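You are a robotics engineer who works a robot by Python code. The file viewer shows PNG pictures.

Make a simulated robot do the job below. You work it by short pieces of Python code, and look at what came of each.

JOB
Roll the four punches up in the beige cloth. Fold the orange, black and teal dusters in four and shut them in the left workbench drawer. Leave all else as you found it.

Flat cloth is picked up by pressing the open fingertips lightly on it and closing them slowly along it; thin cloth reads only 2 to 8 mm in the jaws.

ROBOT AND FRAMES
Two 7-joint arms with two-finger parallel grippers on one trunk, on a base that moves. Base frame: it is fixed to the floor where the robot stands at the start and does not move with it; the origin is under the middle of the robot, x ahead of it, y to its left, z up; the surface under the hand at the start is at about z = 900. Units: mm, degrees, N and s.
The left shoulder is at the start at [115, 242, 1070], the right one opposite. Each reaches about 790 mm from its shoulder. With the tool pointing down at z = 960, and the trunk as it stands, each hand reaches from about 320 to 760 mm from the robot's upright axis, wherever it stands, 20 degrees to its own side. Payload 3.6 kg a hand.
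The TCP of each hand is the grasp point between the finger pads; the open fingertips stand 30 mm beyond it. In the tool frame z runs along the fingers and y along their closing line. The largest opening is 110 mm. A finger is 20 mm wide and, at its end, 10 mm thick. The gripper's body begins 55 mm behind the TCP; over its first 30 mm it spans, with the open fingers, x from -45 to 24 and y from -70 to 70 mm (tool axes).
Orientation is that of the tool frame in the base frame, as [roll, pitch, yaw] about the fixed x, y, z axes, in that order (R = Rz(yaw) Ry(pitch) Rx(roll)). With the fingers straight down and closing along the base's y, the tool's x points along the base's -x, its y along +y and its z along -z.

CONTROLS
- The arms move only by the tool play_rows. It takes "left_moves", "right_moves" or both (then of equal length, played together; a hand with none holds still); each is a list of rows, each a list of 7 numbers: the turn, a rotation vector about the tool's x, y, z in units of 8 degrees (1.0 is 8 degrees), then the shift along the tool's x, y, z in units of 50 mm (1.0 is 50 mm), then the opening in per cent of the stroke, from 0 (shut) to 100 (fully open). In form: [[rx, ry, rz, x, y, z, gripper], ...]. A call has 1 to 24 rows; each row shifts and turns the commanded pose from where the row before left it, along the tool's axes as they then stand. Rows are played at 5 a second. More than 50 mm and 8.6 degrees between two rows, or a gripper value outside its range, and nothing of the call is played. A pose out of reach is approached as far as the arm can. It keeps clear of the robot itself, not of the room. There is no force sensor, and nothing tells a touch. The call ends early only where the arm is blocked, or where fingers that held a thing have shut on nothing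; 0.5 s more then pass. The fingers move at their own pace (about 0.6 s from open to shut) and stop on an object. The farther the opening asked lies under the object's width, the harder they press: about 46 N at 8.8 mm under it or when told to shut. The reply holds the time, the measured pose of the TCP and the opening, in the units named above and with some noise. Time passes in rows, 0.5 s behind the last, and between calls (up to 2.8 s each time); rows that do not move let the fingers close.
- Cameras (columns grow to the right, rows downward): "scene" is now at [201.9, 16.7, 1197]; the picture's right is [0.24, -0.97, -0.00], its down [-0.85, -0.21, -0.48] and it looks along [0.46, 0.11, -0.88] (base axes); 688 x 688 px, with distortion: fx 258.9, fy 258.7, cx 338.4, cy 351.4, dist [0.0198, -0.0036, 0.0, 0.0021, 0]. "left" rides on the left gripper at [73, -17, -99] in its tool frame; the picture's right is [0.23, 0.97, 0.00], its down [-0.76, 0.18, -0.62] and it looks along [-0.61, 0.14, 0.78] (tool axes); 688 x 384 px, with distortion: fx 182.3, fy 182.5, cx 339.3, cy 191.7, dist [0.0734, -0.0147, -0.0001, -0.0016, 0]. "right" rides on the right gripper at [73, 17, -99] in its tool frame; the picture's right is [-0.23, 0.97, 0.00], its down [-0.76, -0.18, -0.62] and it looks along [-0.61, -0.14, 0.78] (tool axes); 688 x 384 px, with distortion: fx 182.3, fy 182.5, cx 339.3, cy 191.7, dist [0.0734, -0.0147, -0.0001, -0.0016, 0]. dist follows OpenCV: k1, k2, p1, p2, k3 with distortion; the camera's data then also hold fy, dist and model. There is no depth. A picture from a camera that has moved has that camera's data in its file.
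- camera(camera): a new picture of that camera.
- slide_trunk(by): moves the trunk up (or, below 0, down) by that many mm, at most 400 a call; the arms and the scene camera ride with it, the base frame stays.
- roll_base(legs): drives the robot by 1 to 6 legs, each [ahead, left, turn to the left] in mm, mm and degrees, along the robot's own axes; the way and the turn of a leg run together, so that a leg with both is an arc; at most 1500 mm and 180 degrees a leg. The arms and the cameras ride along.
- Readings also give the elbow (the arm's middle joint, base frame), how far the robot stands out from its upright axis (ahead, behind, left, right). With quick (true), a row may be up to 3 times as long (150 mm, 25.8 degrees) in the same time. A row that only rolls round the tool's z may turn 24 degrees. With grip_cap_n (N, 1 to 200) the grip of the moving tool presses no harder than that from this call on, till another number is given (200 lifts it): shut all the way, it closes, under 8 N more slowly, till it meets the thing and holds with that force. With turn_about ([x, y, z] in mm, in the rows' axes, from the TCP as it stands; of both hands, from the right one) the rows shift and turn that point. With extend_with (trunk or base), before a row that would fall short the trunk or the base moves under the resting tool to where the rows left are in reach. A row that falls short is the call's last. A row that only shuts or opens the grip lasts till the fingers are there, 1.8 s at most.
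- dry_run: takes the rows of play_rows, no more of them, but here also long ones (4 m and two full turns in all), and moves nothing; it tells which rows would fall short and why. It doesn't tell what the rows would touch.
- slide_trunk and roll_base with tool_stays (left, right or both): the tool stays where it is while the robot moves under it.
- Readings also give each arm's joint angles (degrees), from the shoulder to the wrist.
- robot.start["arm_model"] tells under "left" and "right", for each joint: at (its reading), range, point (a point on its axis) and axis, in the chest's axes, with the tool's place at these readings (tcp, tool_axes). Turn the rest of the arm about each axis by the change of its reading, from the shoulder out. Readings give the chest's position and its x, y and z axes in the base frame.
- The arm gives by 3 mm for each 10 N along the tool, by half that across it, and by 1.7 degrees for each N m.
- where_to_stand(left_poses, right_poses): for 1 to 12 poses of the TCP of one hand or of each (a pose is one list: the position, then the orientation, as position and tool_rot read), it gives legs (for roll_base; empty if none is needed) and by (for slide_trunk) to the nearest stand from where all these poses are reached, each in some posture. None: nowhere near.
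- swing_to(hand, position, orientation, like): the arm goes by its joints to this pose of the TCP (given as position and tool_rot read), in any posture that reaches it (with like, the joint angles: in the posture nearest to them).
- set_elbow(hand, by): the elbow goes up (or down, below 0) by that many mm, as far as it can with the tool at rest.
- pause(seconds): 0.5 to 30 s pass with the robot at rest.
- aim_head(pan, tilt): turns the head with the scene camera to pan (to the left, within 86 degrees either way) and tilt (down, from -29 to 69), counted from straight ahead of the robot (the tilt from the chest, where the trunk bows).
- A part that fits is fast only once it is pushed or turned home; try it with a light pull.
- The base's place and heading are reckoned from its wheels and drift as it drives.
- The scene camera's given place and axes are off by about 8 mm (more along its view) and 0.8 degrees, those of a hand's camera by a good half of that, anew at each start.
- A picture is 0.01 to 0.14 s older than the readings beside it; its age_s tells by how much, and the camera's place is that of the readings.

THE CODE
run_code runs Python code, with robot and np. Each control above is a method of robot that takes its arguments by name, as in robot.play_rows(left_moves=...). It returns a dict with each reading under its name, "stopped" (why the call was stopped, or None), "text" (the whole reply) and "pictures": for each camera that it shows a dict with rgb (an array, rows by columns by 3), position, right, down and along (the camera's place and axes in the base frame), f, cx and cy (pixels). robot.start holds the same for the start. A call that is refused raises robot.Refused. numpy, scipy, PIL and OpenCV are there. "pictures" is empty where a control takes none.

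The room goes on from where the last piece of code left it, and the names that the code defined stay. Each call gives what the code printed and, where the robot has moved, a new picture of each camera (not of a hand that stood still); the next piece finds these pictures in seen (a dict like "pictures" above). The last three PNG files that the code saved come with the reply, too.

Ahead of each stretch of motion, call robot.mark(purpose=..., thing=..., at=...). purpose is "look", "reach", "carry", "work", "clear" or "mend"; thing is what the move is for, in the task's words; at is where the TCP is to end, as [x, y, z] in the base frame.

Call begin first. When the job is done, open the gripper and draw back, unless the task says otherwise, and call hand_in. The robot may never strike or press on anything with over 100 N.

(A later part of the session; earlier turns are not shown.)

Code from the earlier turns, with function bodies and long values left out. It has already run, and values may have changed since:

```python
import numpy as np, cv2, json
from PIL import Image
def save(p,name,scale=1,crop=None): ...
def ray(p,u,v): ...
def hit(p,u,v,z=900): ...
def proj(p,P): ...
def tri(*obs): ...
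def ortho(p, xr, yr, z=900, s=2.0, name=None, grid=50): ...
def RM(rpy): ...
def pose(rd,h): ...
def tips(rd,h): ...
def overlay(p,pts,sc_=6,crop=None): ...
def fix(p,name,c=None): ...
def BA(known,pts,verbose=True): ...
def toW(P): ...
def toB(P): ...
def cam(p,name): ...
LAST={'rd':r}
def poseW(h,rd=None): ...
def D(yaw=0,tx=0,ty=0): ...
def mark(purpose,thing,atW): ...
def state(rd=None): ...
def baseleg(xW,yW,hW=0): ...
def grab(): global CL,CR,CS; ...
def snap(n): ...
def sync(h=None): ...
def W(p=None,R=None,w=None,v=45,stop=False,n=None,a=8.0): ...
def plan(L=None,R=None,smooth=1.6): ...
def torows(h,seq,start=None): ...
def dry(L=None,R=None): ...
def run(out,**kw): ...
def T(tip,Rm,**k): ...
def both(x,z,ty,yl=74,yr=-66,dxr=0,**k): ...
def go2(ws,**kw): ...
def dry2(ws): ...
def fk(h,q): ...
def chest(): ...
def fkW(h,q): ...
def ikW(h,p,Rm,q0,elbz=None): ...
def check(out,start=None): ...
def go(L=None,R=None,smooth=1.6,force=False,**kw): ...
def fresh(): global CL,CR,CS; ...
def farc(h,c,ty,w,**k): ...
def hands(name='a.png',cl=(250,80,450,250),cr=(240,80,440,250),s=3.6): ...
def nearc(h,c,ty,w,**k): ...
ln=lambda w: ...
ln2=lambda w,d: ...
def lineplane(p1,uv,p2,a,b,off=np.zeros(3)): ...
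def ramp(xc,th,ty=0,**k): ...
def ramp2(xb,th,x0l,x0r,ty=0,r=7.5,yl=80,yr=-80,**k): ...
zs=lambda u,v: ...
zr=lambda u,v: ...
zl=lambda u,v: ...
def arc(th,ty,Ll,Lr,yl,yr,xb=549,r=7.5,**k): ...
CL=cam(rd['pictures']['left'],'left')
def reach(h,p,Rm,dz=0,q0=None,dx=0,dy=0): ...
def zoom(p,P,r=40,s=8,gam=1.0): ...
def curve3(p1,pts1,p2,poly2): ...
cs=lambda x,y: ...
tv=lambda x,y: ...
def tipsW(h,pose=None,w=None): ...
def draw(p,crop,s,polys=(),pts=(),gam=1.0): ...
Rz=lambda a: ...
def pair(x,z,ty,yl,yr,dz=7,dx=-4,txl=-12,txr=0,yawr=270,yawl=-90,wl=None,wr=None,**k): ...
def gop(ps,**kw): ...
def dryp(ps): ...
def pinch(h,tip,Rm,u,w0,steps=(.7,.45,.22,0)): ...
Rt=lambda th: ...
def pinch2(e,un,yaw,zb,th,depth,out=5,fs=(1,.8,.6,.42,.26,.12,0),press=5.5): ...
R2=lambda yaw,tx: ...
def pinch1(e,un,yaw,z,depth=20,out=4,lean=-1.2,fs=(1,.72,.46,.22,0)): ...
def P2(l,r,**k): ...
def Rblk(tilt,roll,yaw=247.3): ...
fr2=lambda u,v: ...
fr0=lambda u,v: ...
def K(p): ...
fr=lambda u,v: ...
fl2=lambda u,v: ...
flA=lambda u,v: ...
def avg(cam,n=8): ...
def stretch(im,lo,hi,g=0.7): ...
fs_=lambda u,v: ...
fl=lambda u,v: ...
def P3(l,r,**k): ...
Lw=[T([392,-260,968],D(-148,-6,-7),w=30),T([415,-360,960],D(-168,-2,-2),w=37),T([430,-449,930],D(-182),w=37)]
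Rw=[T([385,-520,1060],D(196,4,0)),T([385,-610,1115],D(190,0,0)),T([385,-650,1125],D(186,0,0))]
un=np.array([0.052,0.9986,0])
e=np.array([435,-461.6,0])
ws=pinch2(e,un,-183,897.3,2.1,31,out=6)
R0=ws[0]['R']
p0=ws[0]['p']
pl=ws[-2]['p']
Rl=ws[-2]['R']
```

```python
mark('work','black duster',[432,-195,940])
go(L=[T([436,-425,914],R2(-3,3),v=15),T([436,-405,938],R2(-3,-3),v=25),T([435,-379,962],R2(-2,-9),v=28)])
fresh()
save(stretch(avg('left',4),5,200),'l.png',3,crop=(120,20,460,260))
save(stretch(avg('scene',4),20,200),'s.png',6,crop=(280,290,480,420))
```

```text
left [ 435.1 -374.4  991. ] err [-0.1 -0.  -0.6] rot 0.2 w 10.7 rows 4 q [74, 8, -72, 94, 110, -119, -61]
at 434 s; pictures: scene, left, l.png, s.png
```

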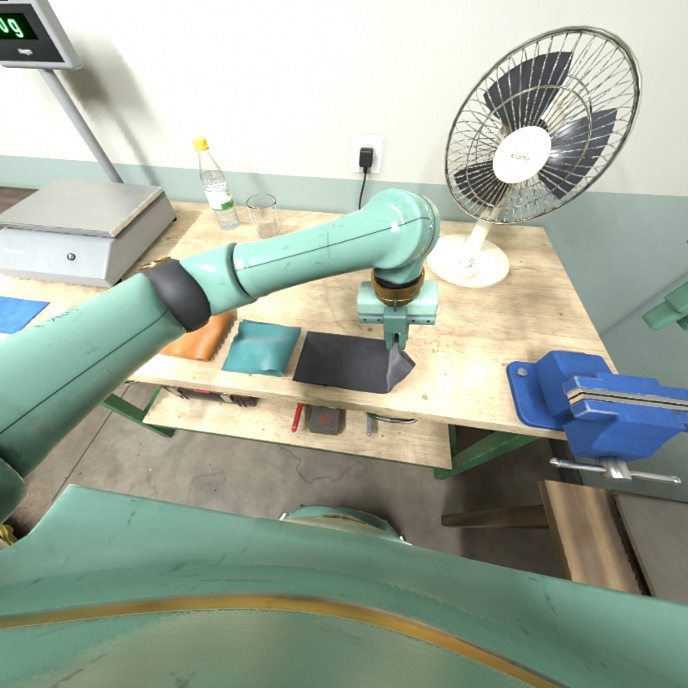

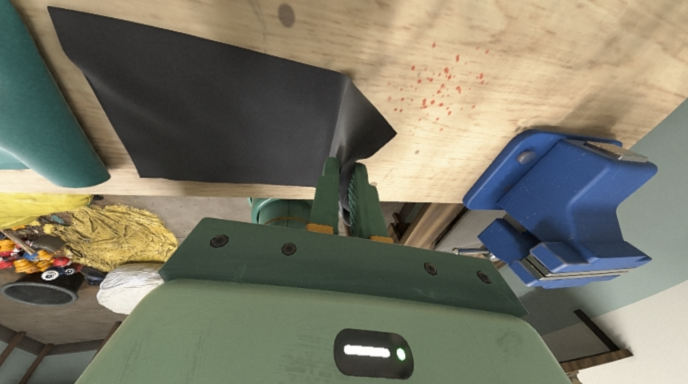

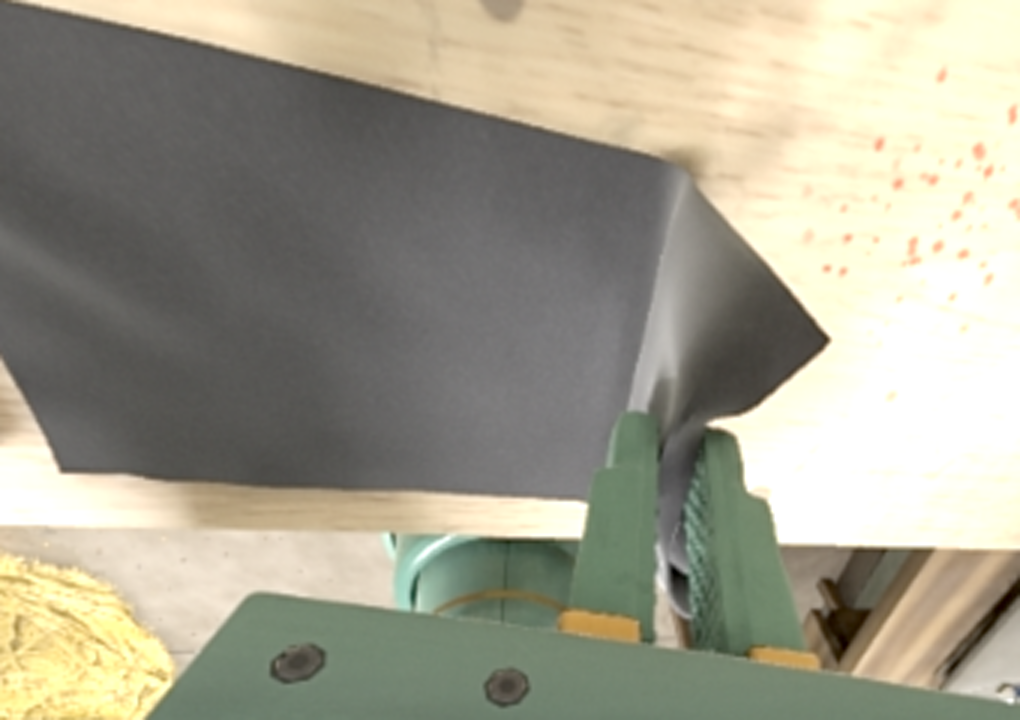

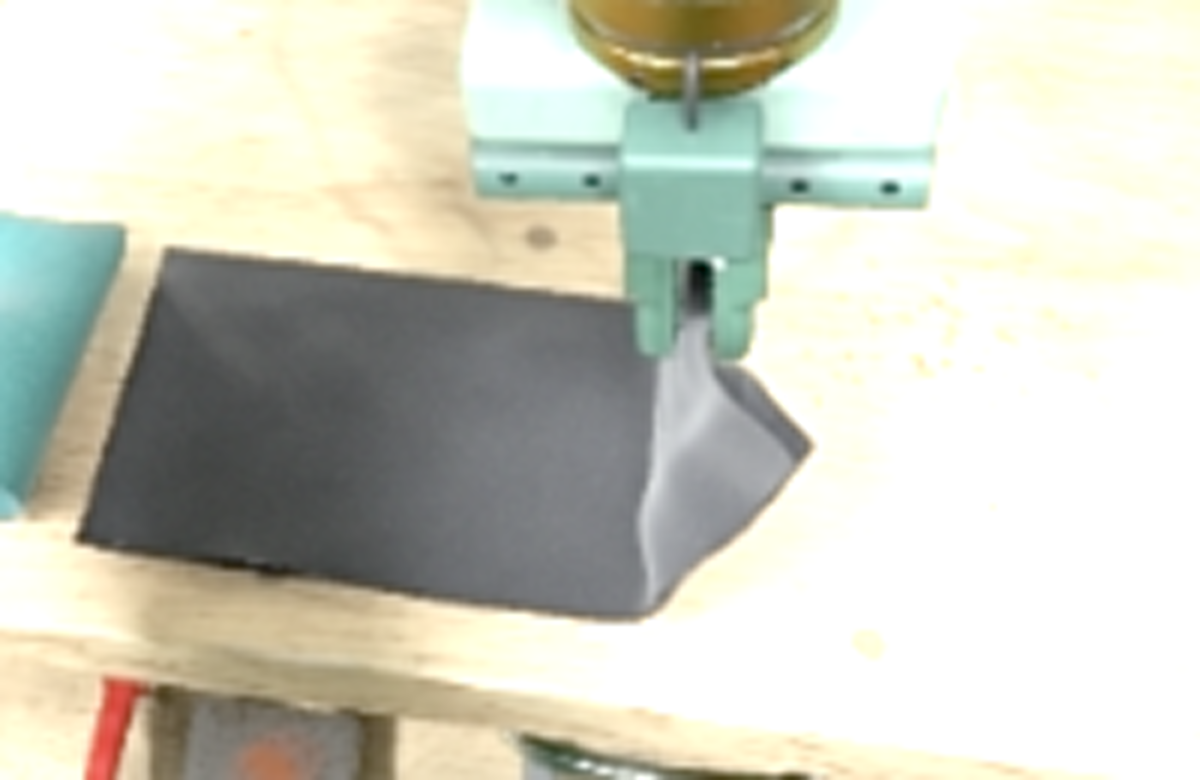

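```python
go(L=[T([435,-347,980],R2(-2,-16),v=30),T([434,-316,985],R2(-2,-24),v=30),T([433,-275,963],R2(-1,-34),v=28),T([433,-243,935],R2(-1,-42),v=24),T([432,-227,924],R2(-1,-43),v=16),T([432,-216,918],R2(-1,-43),v=12)])
fresh()
save(stretch(avg('left',4),5,200),'l.png',3,crop=(170,20,510,260))
ortho(CS,(330,560),(-400,-140),z=905,s=4,name='o.png')
```

```text
left [ 432.1 -195.4  940. ] err [-0.3  0.1  0.1] rot 0.0 w 10.7 rows 9 q [36, 41, -36, 110, 110, -92, -111]
at 436 s; pictures: scene, left, l.png, o.png
```

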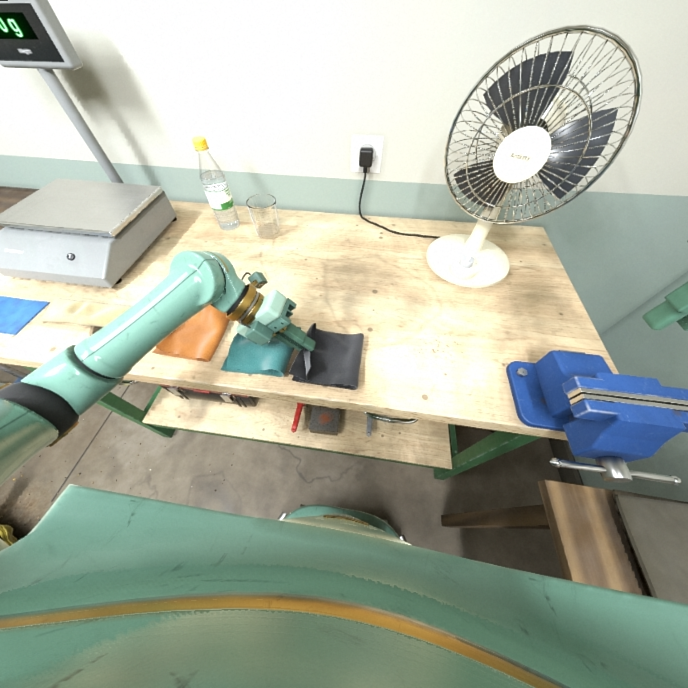

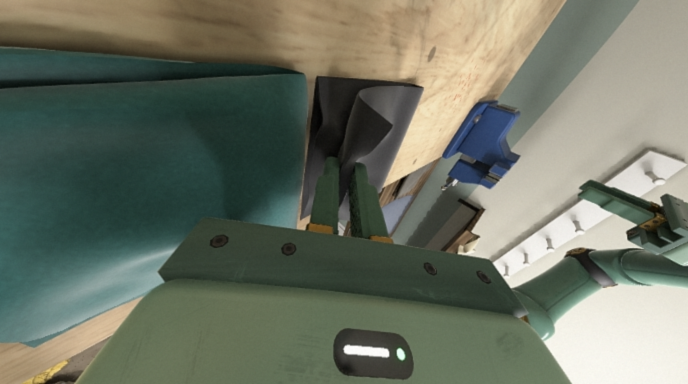

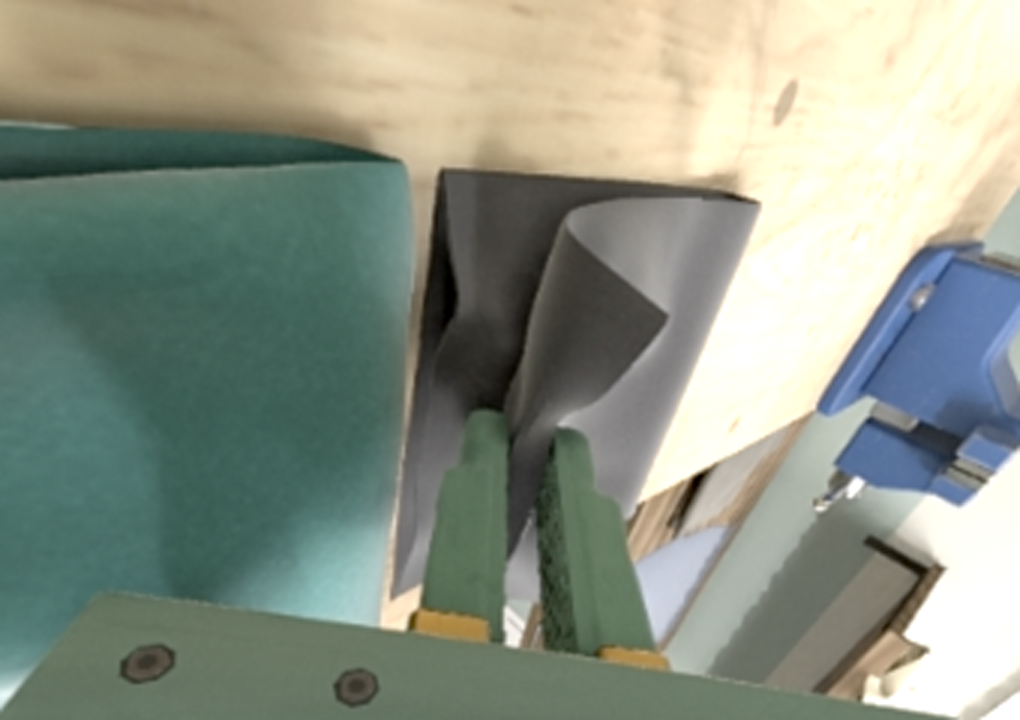

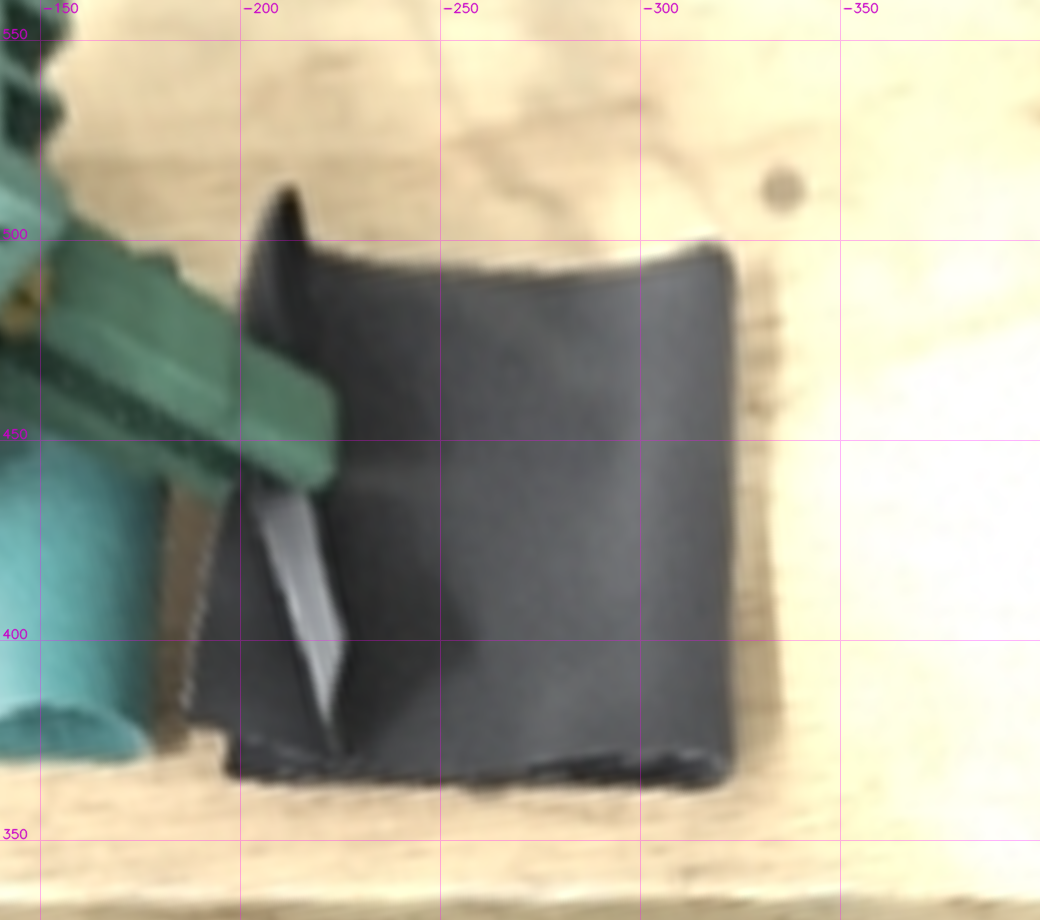

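```python
mark('clear','black duster',[432,-185,995])
go(L=[T([432,-215,921],R2(-1,-39),w=24,n=1),T([432,-208,918],R2(-1,-30),w=24,n=1),T([432,-200,917],R2(-1,-21),w=21,n=1),T([432,-195,920],R2(-1,-14),w=20,n=1),T([432,-192,940],R2(-1,-12),w=20,n=1),T([432,-190,968],R2(-1,-10),w=20,n=1)])
fresh()
save(stretch(avg('left',4),5,200),'l.png',3,crop=(220,0,560,240))
ortho(CS,(330,560),(-400,-140),z=905,s=4,name='o.png')
```

```text
left [ 431.7 -184.4  997.7] err [-0.3  0.4  0.2] rot 0.2 w 20.6 rows 7 q [67, 40, -60, 115, 119, -122, -71]
at 438 s; pictures: scene, left, l.png, o.png
```

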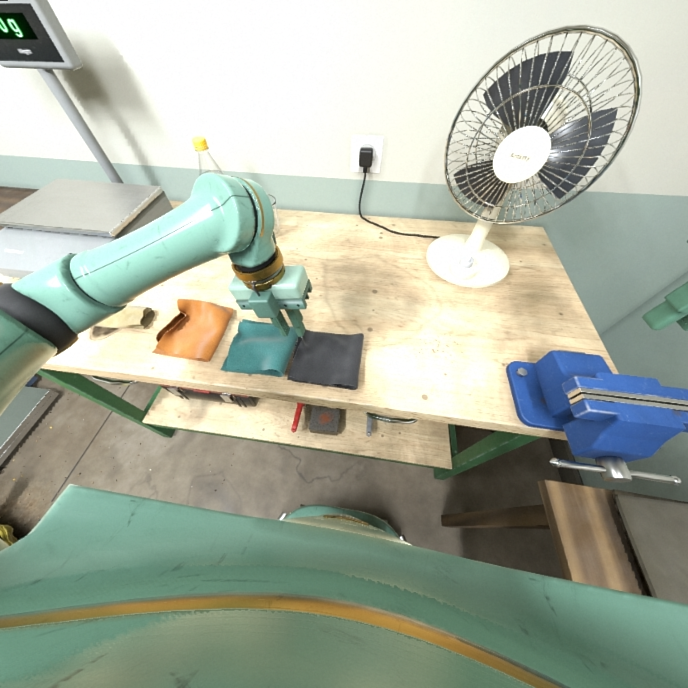

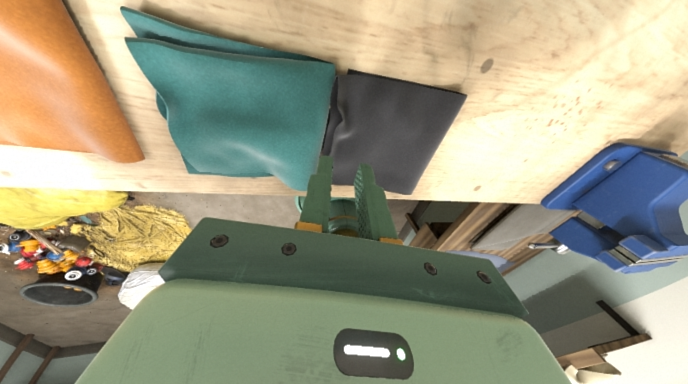

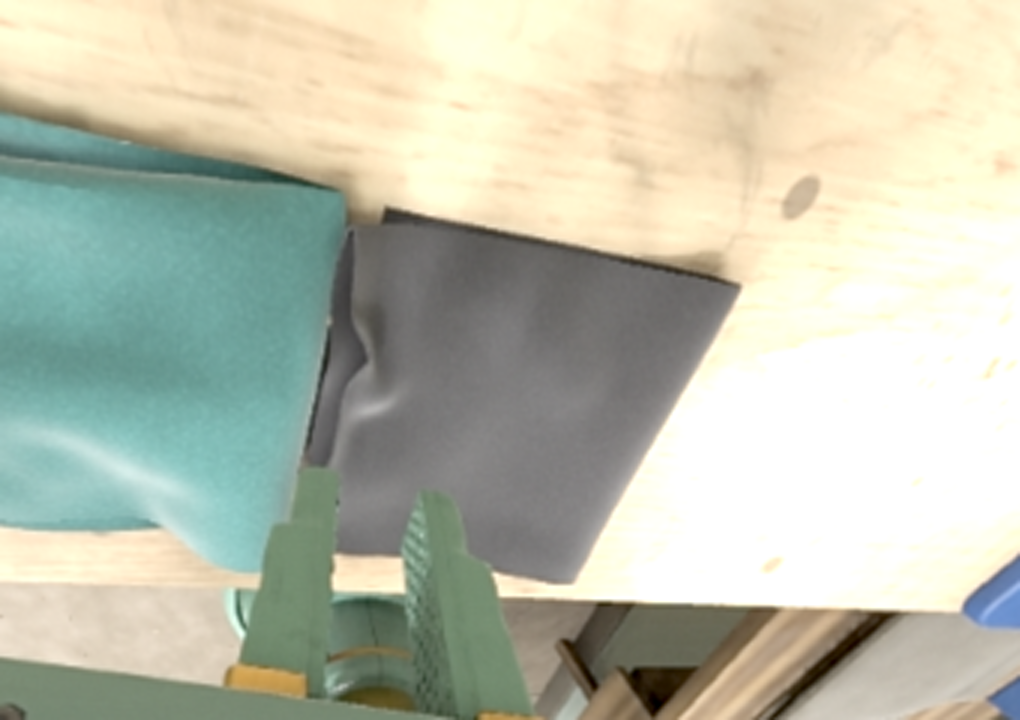

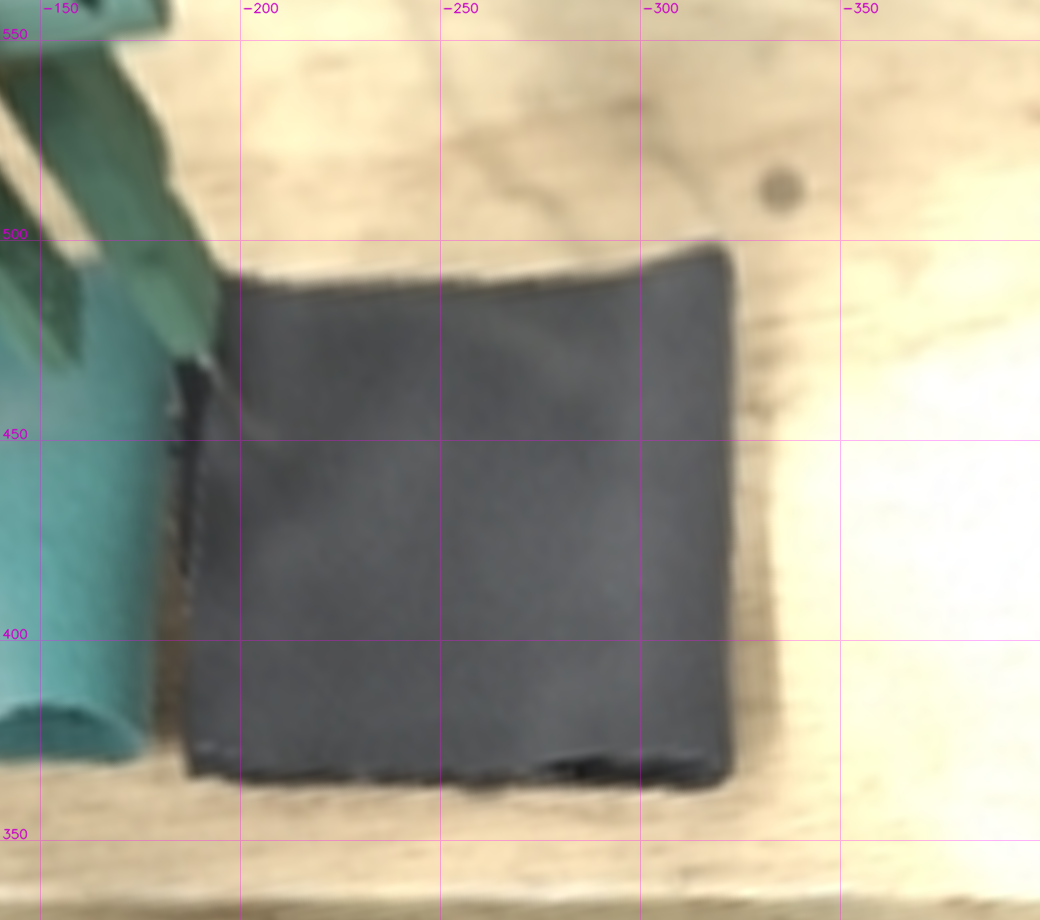

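```python
state()
def RH(pitch,side=1):
    # fingers toward +x pitched down, closing up-down; camera to the left (side=1) or right
    return D(-90 if side>0 else 90,0,-(90-pitch))
print(RH(15).round(2))
q0=LAST['rd']['left_joint angles']
for bx,by in ((-40,-200),(-80,-200),(-120,-200),(-80,-150),(-120,-150),(-150,-120),(-40,-250)):
    dx,dy=bx-2,by+326; row=[]
    for nm,w in (('blk',T([430,-305,900],D(-180))),('org',T([460,5,900],D(-180))),('pl1',T([220,60,745],D(-180))),('pl3',T([220,350,745],D(-180))),
                 ('h0',W(np.array([352,263,795.]),RH(15))),('h1',W(np.array([210,263,795.]),RH(30))),('h2',W(np.array([80,263,795.]),RH(45)))):
        q,e,el=reach('left',w['p'],w['R'],dx=dx,dy=dy,q0=q0 if nm[0]!='h' else [30,40,-40,110,40,-60,20])
        row.append((nm,e,int(q[3])))
    print(bx,by,row)
save(draw(CS,(60,350,260,450),6,gam=0.7),'s.png')
```

```text
left [ 431.7 -184.4  997.7] yaw,tx,ty [179.1  -9.9  -0. ] w 20.6 q [67, 40, -60, 115, 119, -122, -71] elb [ 297.   93. 1107.]
right [ 384.9 -650.5 1154.6] yaw,tx,ty [-173.7    0.1   -0.2] w 22.9 q [140, 68, -116, 120, -108, 116, 4] elb [ 175. -849. 1310.]
t 437.8 stopped None base [-66.9, -452.1, -6.2] chest [  46. -327. 1224.]
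[[-0.   0.3  1. ]
 [ 1.   0.   0. ]
 [-0.   1.  -0.3]]
-40 -200 [('blk', 0.0, 63), ('org', 0.0, 95), ('pl1', 0.0, 126), ('pl3', 0.0, 95), ('h0', 0.0, 91), ('h1', 0.0, 108), ('h2', 0.0, 114)]
-80 -200 [('blk', 0.0, 48), ('org', 0.0, 83), ('pl1', 0.0, 121), ('pl3', 0.0, 90), ('h0', 0.0, 87), ('h1', 0.0, 107), ('h2', 0.0, 116)]
-120 -200 [('blk', 4.4, 26), ('org', 0.0, 70), ('pl1', 0.0, 114), ('pl3', 0.0, 83), ('h0', 0.0, 82), ('h1', 0.0, 105), ('h2', 0.0, 116)]
-80 -150 [('blk', 12.8, 38), ('org', 0.0, 81), ('pl1', 0.0, 120), ('pl3', 0.0, 99), ('h0', 0.0, 93), ('h1', 0.0, 113), ('h2', 0.0, 122)]
-120 -150 [('blk', 30.6, 32), ('org', 0.0, 67), ('pl1', 0.0, 114), ('pl3', 0.0, 93), ('h0', 0.0, 88), ('h1', 0.0, 111), ('h2', 0.0, 123)]
-150 -120 [('blk', 61.6, 32), ('org', 0.0, 51), ('pl1', 0.0, 107), ('pl3', 0.0, 92), ('h0', 0.0, 87), ('h1', 0.0, 112), ('h2', 0.0, 126)]
-40 -250 [('blk', 0.0, 75), ('org', 0.0, 96), ('pl1', 0.0, 125), ('pl3', 0.0, 85), ('h0', 0.0, 83), ('h1', 0.0, 100), ('h2', 0.0, 106)]
at 438 s; pictures: s.png
```

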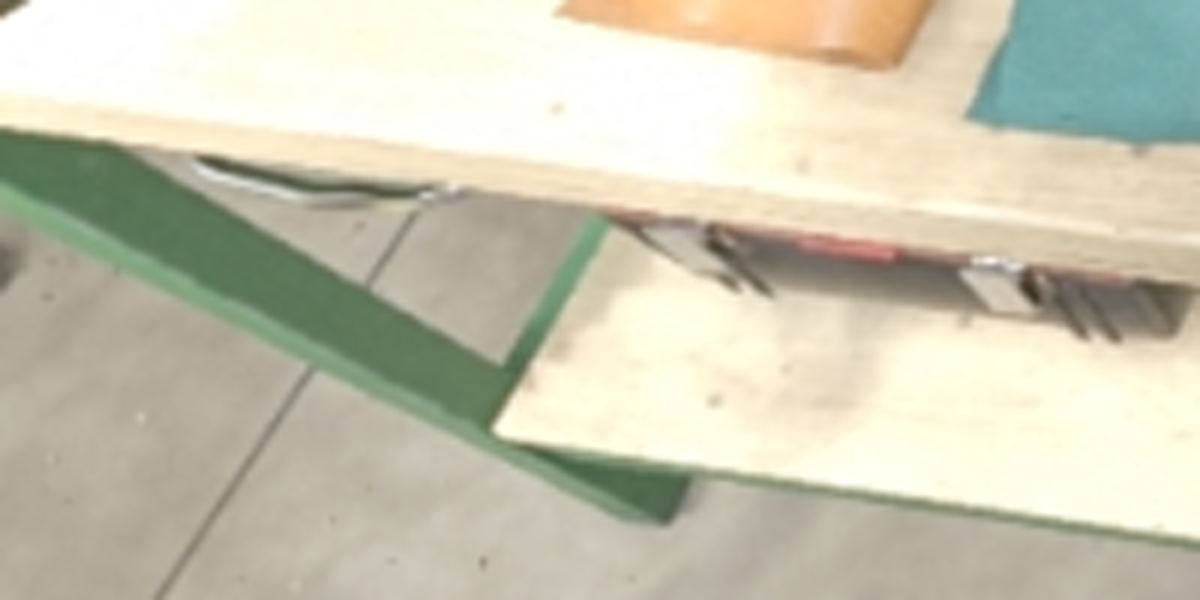

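```python
mark('reach','left workbench drawer handle',[352,263,795])
leg=baseleg(-70,-205,-0.5); print(leg)
r=robot.roll_base(legs=[leg]); LAST['rd']=r; print(r['stopped']); sync(); state()
Lw=[T([320,40,975],D(-160,-4,-18),w=30),T([275,170,935],D(-125,0,-42),w=40),W(np.array([245,258,835.]),RH(24),w=46)]
out=plan(Lw); print(len(out['left']),check(out))
for s in out['left'][::2]: print(s[0].round(), (s[0]+30*s[1][:,2]).round(), (s[0]+s[1]@[115,-17,-99]).round())
fresh()
save(CS,'s.png',1.5)
```

```text
[-76.71369624458684, 117.57061509553537, -0.09999999999999964]
None
left [355.  -62.8 997.7] yaw,tx,ty [179.1 -10.    0.1] w 20.6 q [67, 40, -60, 115, 119, -122, -71] elb [ 221.  214. 1106.]
right [ 308.3 -528.7 1154.9] yaw,tx,ty [-173.6    0.    -0.2] w 22.9 q [140, 68, -116, 120, -108, 116, 4] elb [  99. -728. 1311.]
t 439.6 stopped None base [-131.3, -331.0, -6.2] chest [ -31. -206. 1224.]
DRY: left hand would fall short: row 5, 6, 7, 8 (row 5: joint 4 at its end (1 is at the shoulder); short by 8.0 mm and 2.0 degrees; another posture of the arm reaches the last pose; with extend_with the robot looks for a place from which the rows are in reach)
14 False
[342. -32. 999.] [345. -36. 970.] [ 445.   11. 1103.]
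[ 316.   30. 1002.] [324.  28. 973.] [ 390.   90. 1121.]
[293.  82. 989.] [306.  79. 962.] [ 334.  163. 1112.]
[272. 130. 972.] [289. 129. 947.] [ 276.  227. 1089.]
[255. 175. 948.] [276. 175. 926.] [ 222.  282. 1052.]
[251. 209. 904.] [274. 208. 885.] [189. 326. 980.]
[247. 242. 858.] [273. 241. 844.] [160. 360. 900.]
at 440 s; pictures: scene, right, left, s.png
```

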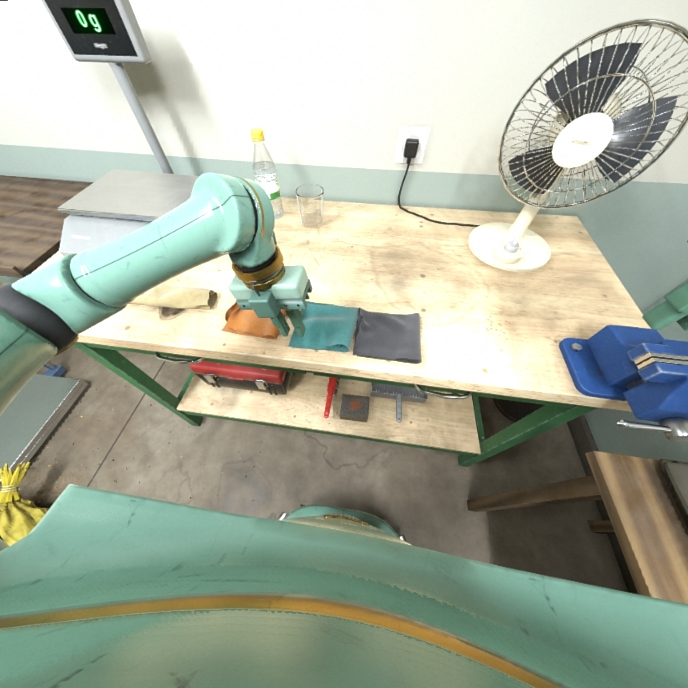

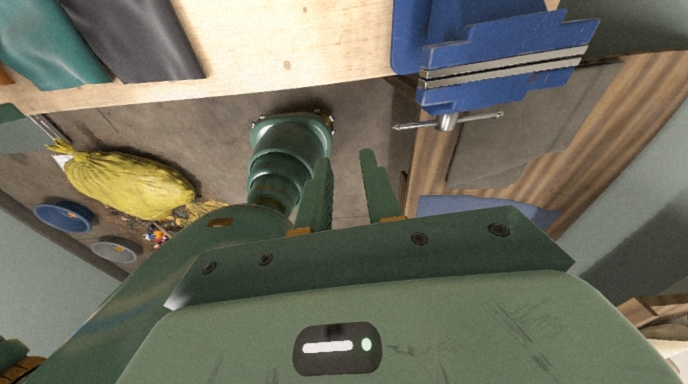

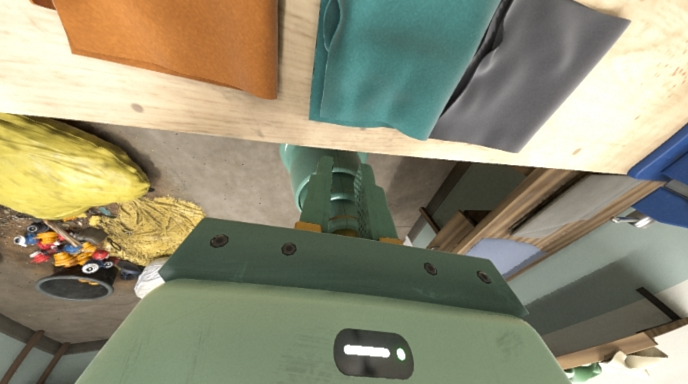

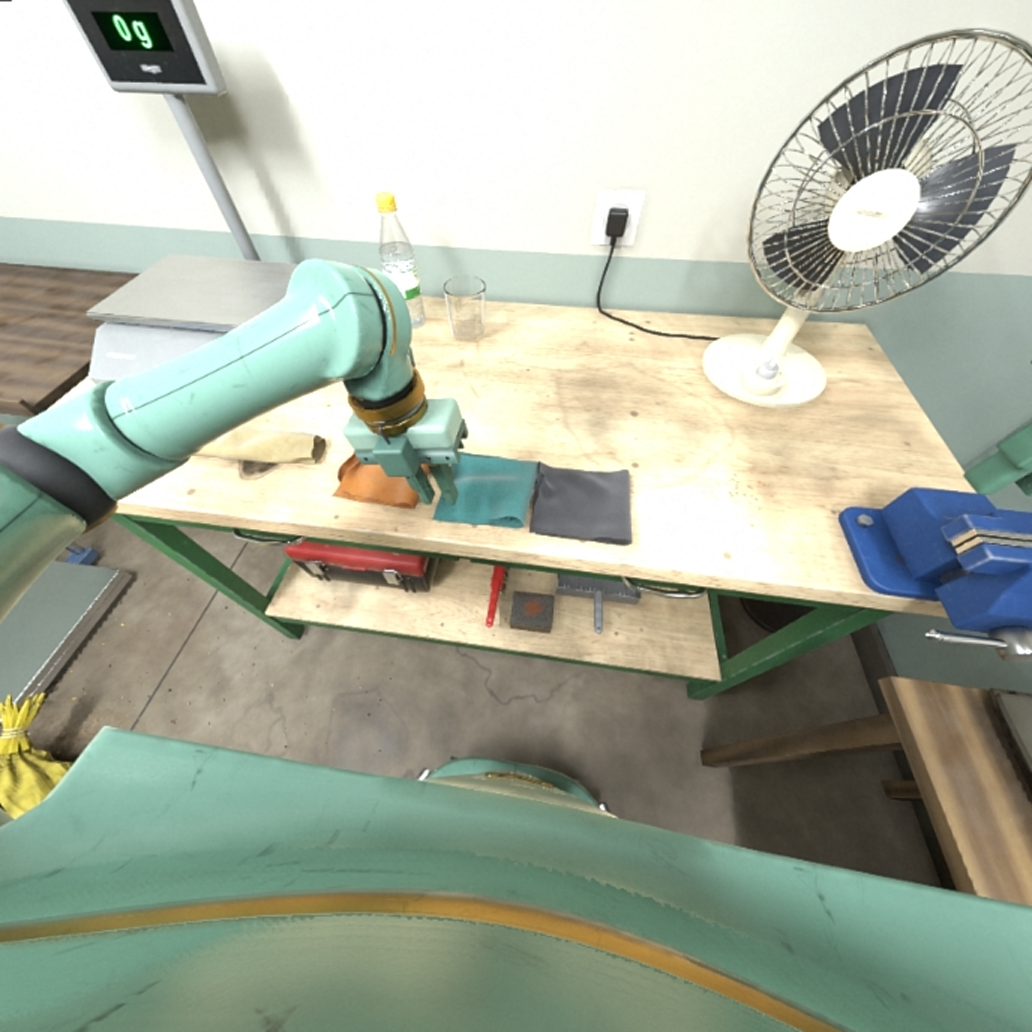

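```python
Lw=[T([335,70,968],D(-160,-2,-5),w=30),T([298,205,930],D(-128,0,-20),w=38),T([280,262,862],D(-102,0,-44),w=44),W(np.array([262,262,828.]),RH(26),w=46)]
out=plan(Lw); ok=check(out); print(len(out['left']),ok)
for s in out['left'][::2]: print(s[0].round(), (s[0]+30*s[1][:,2]).round(), (s[0]+s[1]@[115,-17,-99]).round())
if ok:
    run(out); fresh()
    save(CL,'l.png',2)
```

```text
15 True
[348. -19. 998.] [349. -23. 968.] [ 457.   22. 1096.]
[332.  65. 996.] [335.  64. 966.] [ 426.  123. 1101.]
[313. 129. 981.] [319. 128. 951.] [ 378.  211. 1092.]
[293. 188. 963.] [303. 188. 934.] [ 323.  286. 1076.]
[278. 223. 934.] [292. 223. 907.] [ 271.  334. 1039.]
[266. 249. 901.] [284. 248. 877.] [220. 365. 989.]
[260. 262. 865.] [283. 262. 846.] [184. 379. 927.]
[262. 262. 828.] [289. 262. 815.] [166. 377. 856.]
left [262.4 261.5 827.8] err [ 0.4 -0.5 -0.2] rot 0.2 w 45.6 rows 15 q [65, 85, -133, 109, -51, -63, 78]
at 443 s; pictures: scene, left, l.png
```

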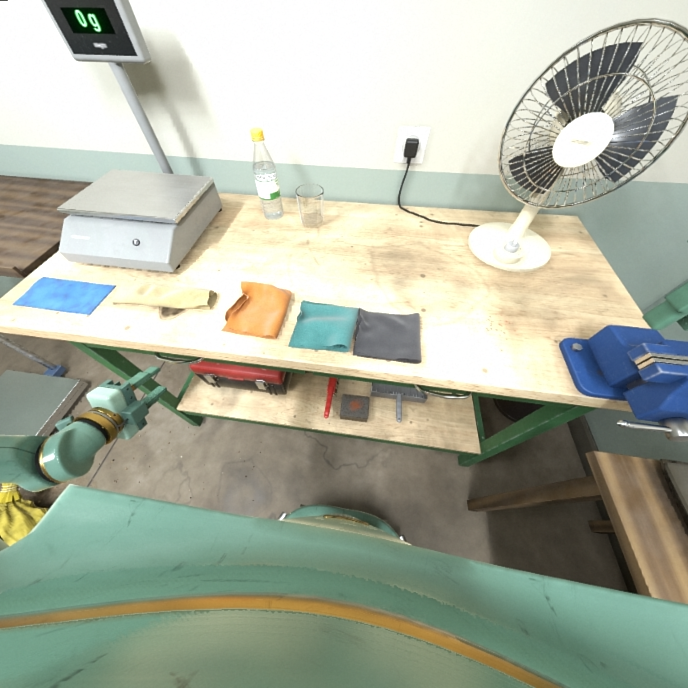

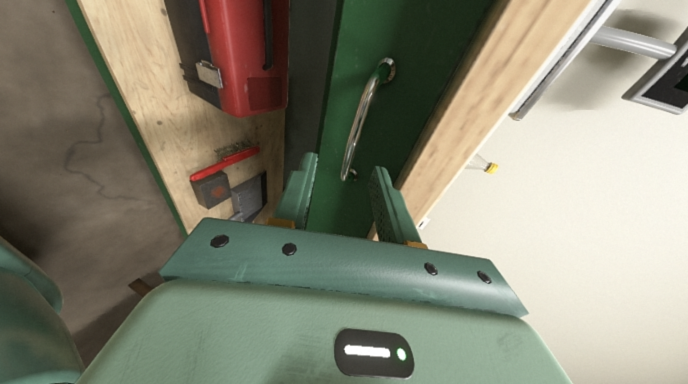

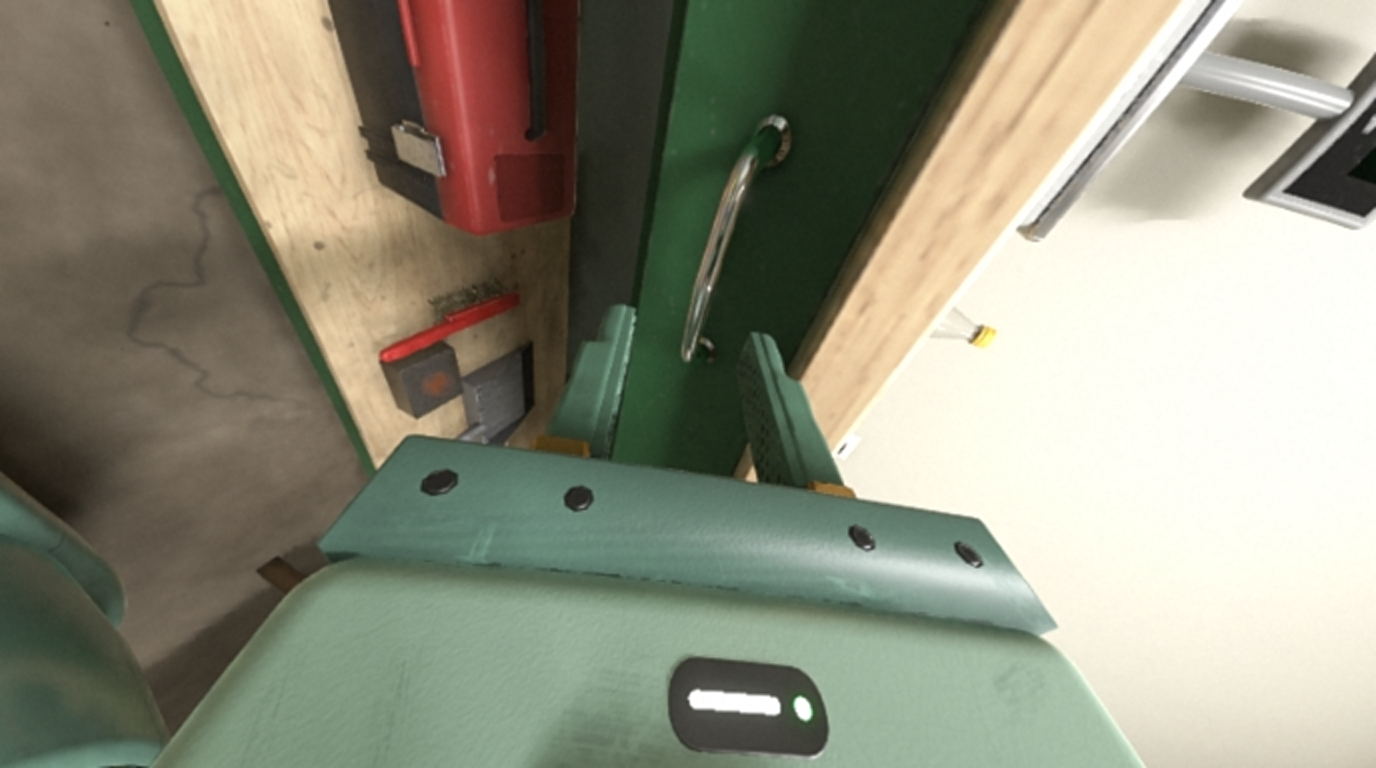

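```python
fresh()
print(state())
save(CS,'s.png',1.5)
save(CL,'l.png',2)
import inspect
```

```text
left [262.4 261.5 827.8] yaw,tx,ty [-90.2  -0.  -63.9] w 45.6 q [65, 85, -133, 109, -51, -63, 78] elb [  22.  344. 1180.]
right [ 308.3 -529.7 1154.9] yaw,tx,ty [-173.6    0.1   -0.2] w 22.9 q [140, 68, -116, 120, -108, 116, 4] elb [  99. -728. 1311.]
t 443.0 stopped None base [-131.3, -331.0, -6.2] chest [ -30. -206. 1224.]
None
at 443 s; pictures: s.png, l.png
```

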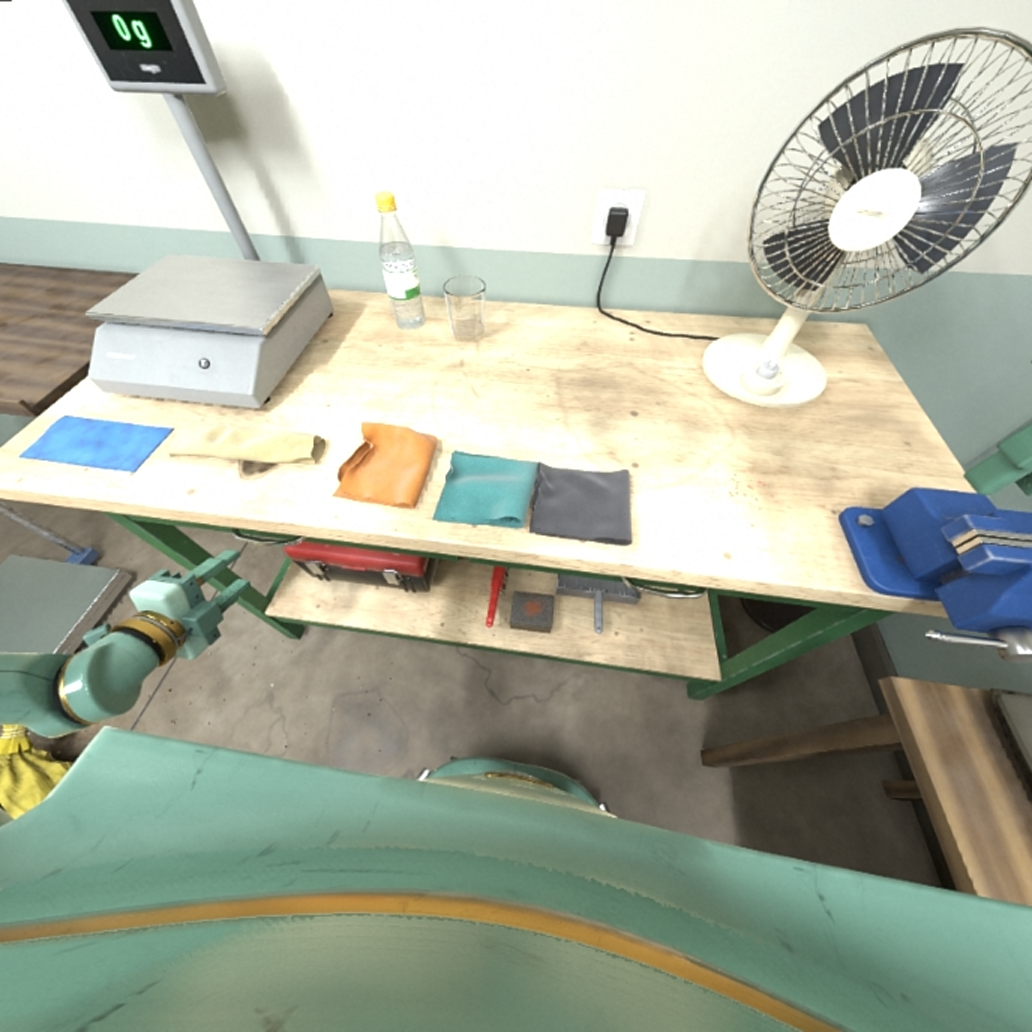

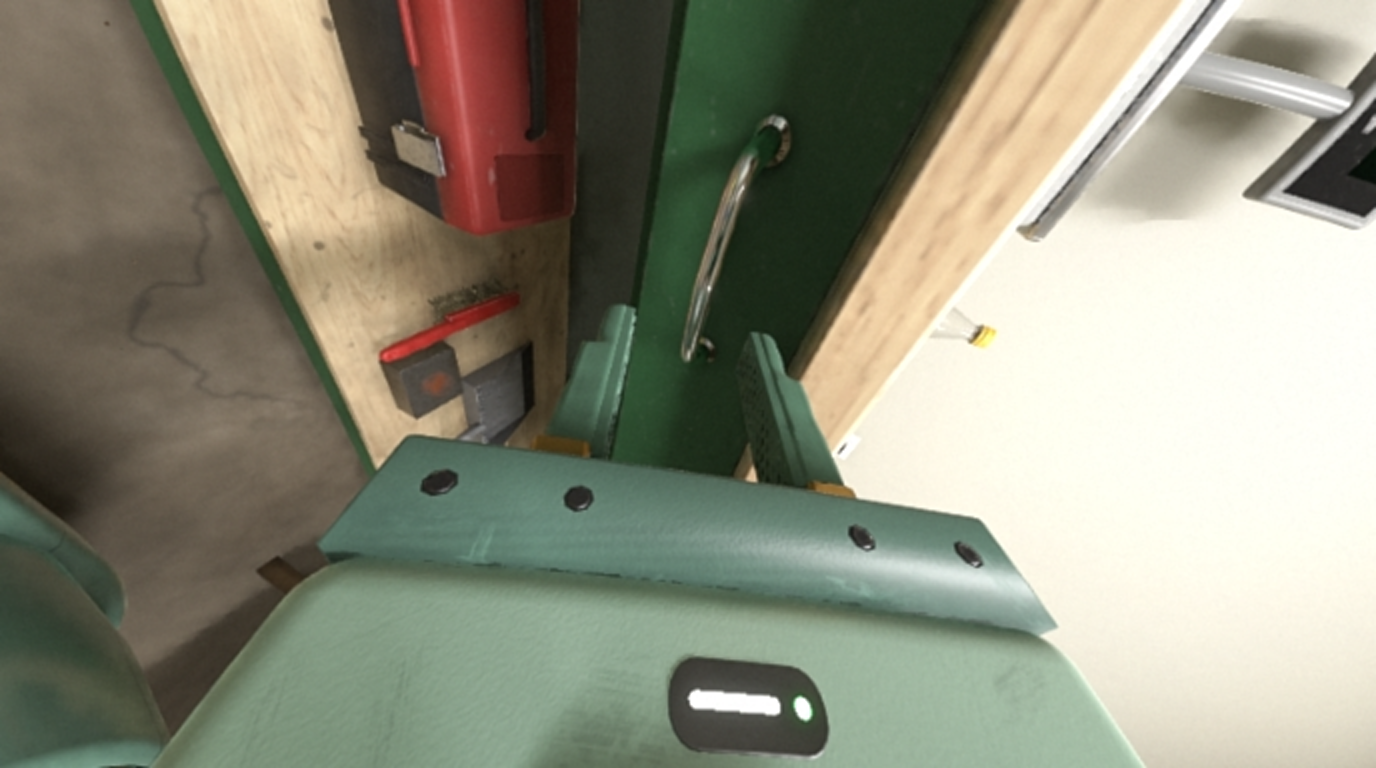

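```python
A=avg('scene',4); B=avg('left',4)
print(type(A))
a=A if isinstance(A,dict) else dict(CS,rgb=A)
b=B if isinstance(B,dict) else dict(CL,rgb=B)
Image.fromarray(draw(a,(130,325,230,385),10,gam=0.7)).save('s.png')
Image.fromarray(draw(b,(300,30,440,210),5,gam=0.7)).save('l.png')
print(a['position'],b['position'])
```

```text
<class 'numpy.ndarray'>
[  71.3 -199.6 1351.2] [166.9 338.4 854. ]
at 443 s; pictures: s.png, l.png
```

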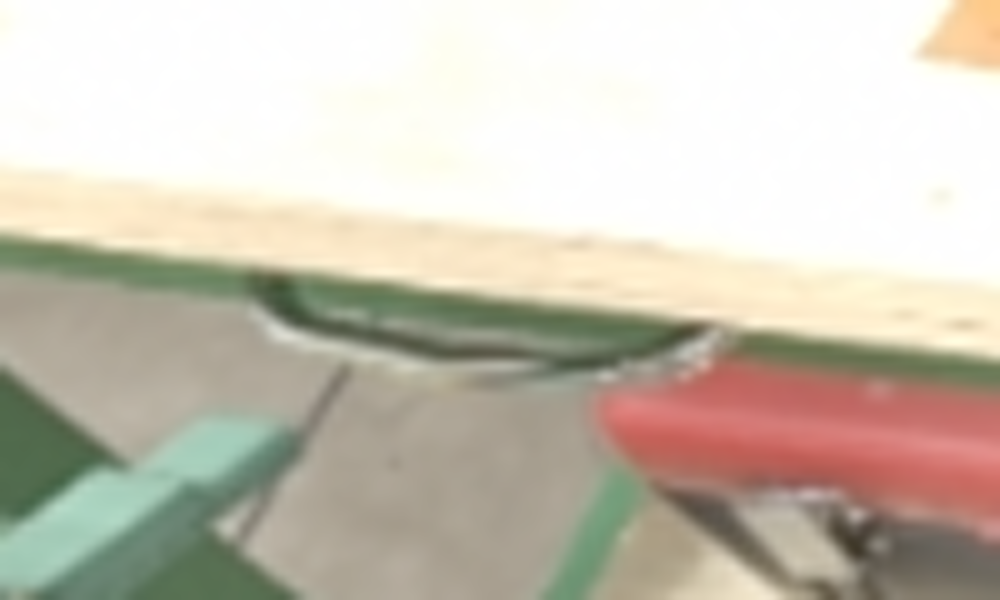

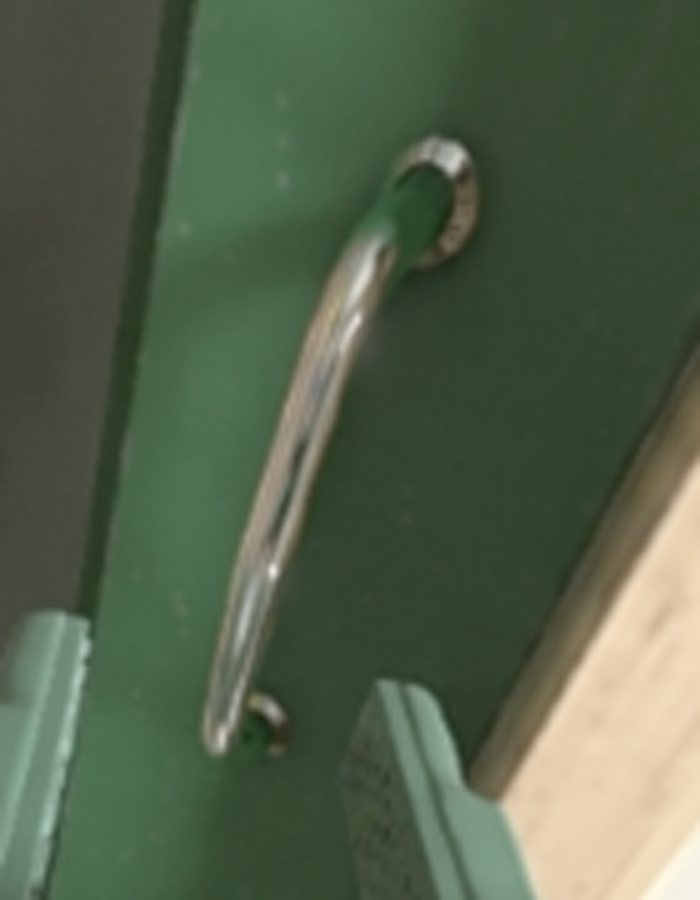

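```python
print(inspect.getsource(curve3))
S=lambda u,v:(130+u/10-0.5,325+v/10-0.5)
Lf=lambda u,v:(300+u/5-0.5,30+v/5-0.5)
poly=[S(265,275),S(280,315),S(350,343),S(450,362),S(560,368),S(650,358),S(715,330)]
pts=[Lf(390,230),Lf(360,270),Lf(330,350),Lf(295,450),Lf(262,560),Lf(238,650),Lf(220,735)]
print(curve3(b,pts,a,poly))
def hitx(p,u,v,x):
    o,d=ray(p,u,v); return o+d*(x-o[0])/d[0]
for x in (375,385,395):
    print(x,hitx(b,*Lf(433,200),x).round(1),hitx(b,*Lf(260,725),x).round(1),'bottom',hitx(b,*Lf(195,0),x).round(1),hitx(b,*Lf(100,610),x).round(1),'top',hitx(b,*Lf(700,335),x).round(1),hitx(b,*Lf(470,770),x).round(1))
for x in (335,340,345):
    print(x,'bench lower edge',hitx(b,*Lf(700,430),x).round(1),hitx(b,*Lf(505,795),x).round(1), 'upper',hitx(b,590,0,x).round(1),hitx(b,420,218,x).round(1))
```

```text
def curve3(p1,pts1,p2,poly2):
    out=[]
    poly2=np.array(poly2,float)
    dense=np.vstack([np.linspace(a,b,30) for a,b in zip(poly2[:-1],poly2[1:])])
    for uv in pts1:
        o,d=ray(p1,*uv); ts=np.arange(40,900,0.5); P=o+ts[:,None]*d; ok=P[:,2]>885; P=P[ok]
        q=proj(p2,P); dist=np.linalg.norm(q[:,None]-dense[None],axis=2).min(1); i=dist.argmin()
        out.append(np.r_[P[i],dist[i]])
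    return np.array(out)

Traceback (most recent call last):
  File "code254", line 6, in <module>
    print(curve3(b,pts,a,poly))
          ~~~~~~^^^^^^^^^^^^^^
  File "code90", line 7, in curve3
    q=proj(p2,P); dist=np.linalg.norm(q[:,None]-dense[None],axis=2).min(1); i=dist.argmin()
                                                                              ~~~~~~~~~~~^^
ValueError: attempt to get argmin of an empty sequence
at 443 s; pictures: none, as the robot has not moved
```

```python
def curve4(p1,pts1,p2,poly2,t0=100,t1=500):
    out=[]
    poly2=np.array(poly2,float)
    dense=np.vstack([np.linspace(a_,b_,30) for a_,b_ in zip(poly2[:-1],poly2[1:])])
    for uv in pts1:
        o,d=ray(p1,*uv); ts=np.arange(t0,t1,0.5); P=o+ts[:,None]*d
        q=proj(p2,P); dist=np.linalg.norm(q[:,None]-dense[None],axis=2).min(1); i=dist.argmin()
        out.append(np.r_[P[i],dist[i]])
    return np.array(out).round(1)
print(curve4(b,pts,a,poly))
def hitx(p,u,v,x):
    o,d=ray(p,u,v); return o+d*(x-o[0])/d[0]
for x in (375,385,395):
    print(x,hitx(b,*Lf(433,200),x).round(1),hitx(b,*Lf(260,725),x).round(1),'bottom',hitx(b,*Lf(195,0),x).round(1),hitx(b,*Lf(100,610),x).round(1),'top',hitx(b,*Lf(700,335),x).round(1),hitx(b,*Lf(470,770),x).round(1))
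for x in (335,340,345):
    print(x,'bench lower edge',hitx(b,*Lf(700,430),x).round(1),hitx(b,*Lf(505,795),x).round(1), 'upper',hitx(b,590,0,x).round(1),hitx(b,420,218,x).round(1))
```

```text
[[370.8 321.2 796.7   0.8]
 [363.9 314.6 795.1   0. ]
 [356.8 301.9 795.7   0.1]
 [353.3 283.6 795.3   0.1]
 [352.4 259.9 794.8   0.1]
 [354.5 236.1 794.1   0.1]
 [371.1 200.6 790.1   1. ]]
375 [375.  327.  801.9] [375.  206.5 799.2] bottom [375.  344.9 746.6] [375.  219.  745.4] top [375.  318.8 856.2] [375.  219.9 854.6]
385 [385.  326.5 799.4] [385.  200.2 796.6] bottom [385.  345.3 741.4] [385.  213.3 740.2] top [385.  317.9 856.3] [385.  214.2 854.6]
395 [395.  326.  796.9] [395.  193.9 794. ] bottom [395.  345.6 736.3] [395.  207.5 735. ] top [395.  316.9 856.5] [395.  208.5 854.7]
335 bench lower edge [335.  311.4 862.1] [335.  240.6 862.7] upper [335.  375.  897.3] [335.  217.9 893.3]
340 bench lower edge [340.  310.6 862.4] [340.  237.7 863. ] upper [340.  376.1 898.6] [340.  214.3 894.5]
345 bench lower edge [345.  309.7 862.6] [345.  234.8 863.2] upper [345.  377.1 899.9] [345.  210.7 895.7]
at 443 s; pictures: none, as the robot has not moved
```

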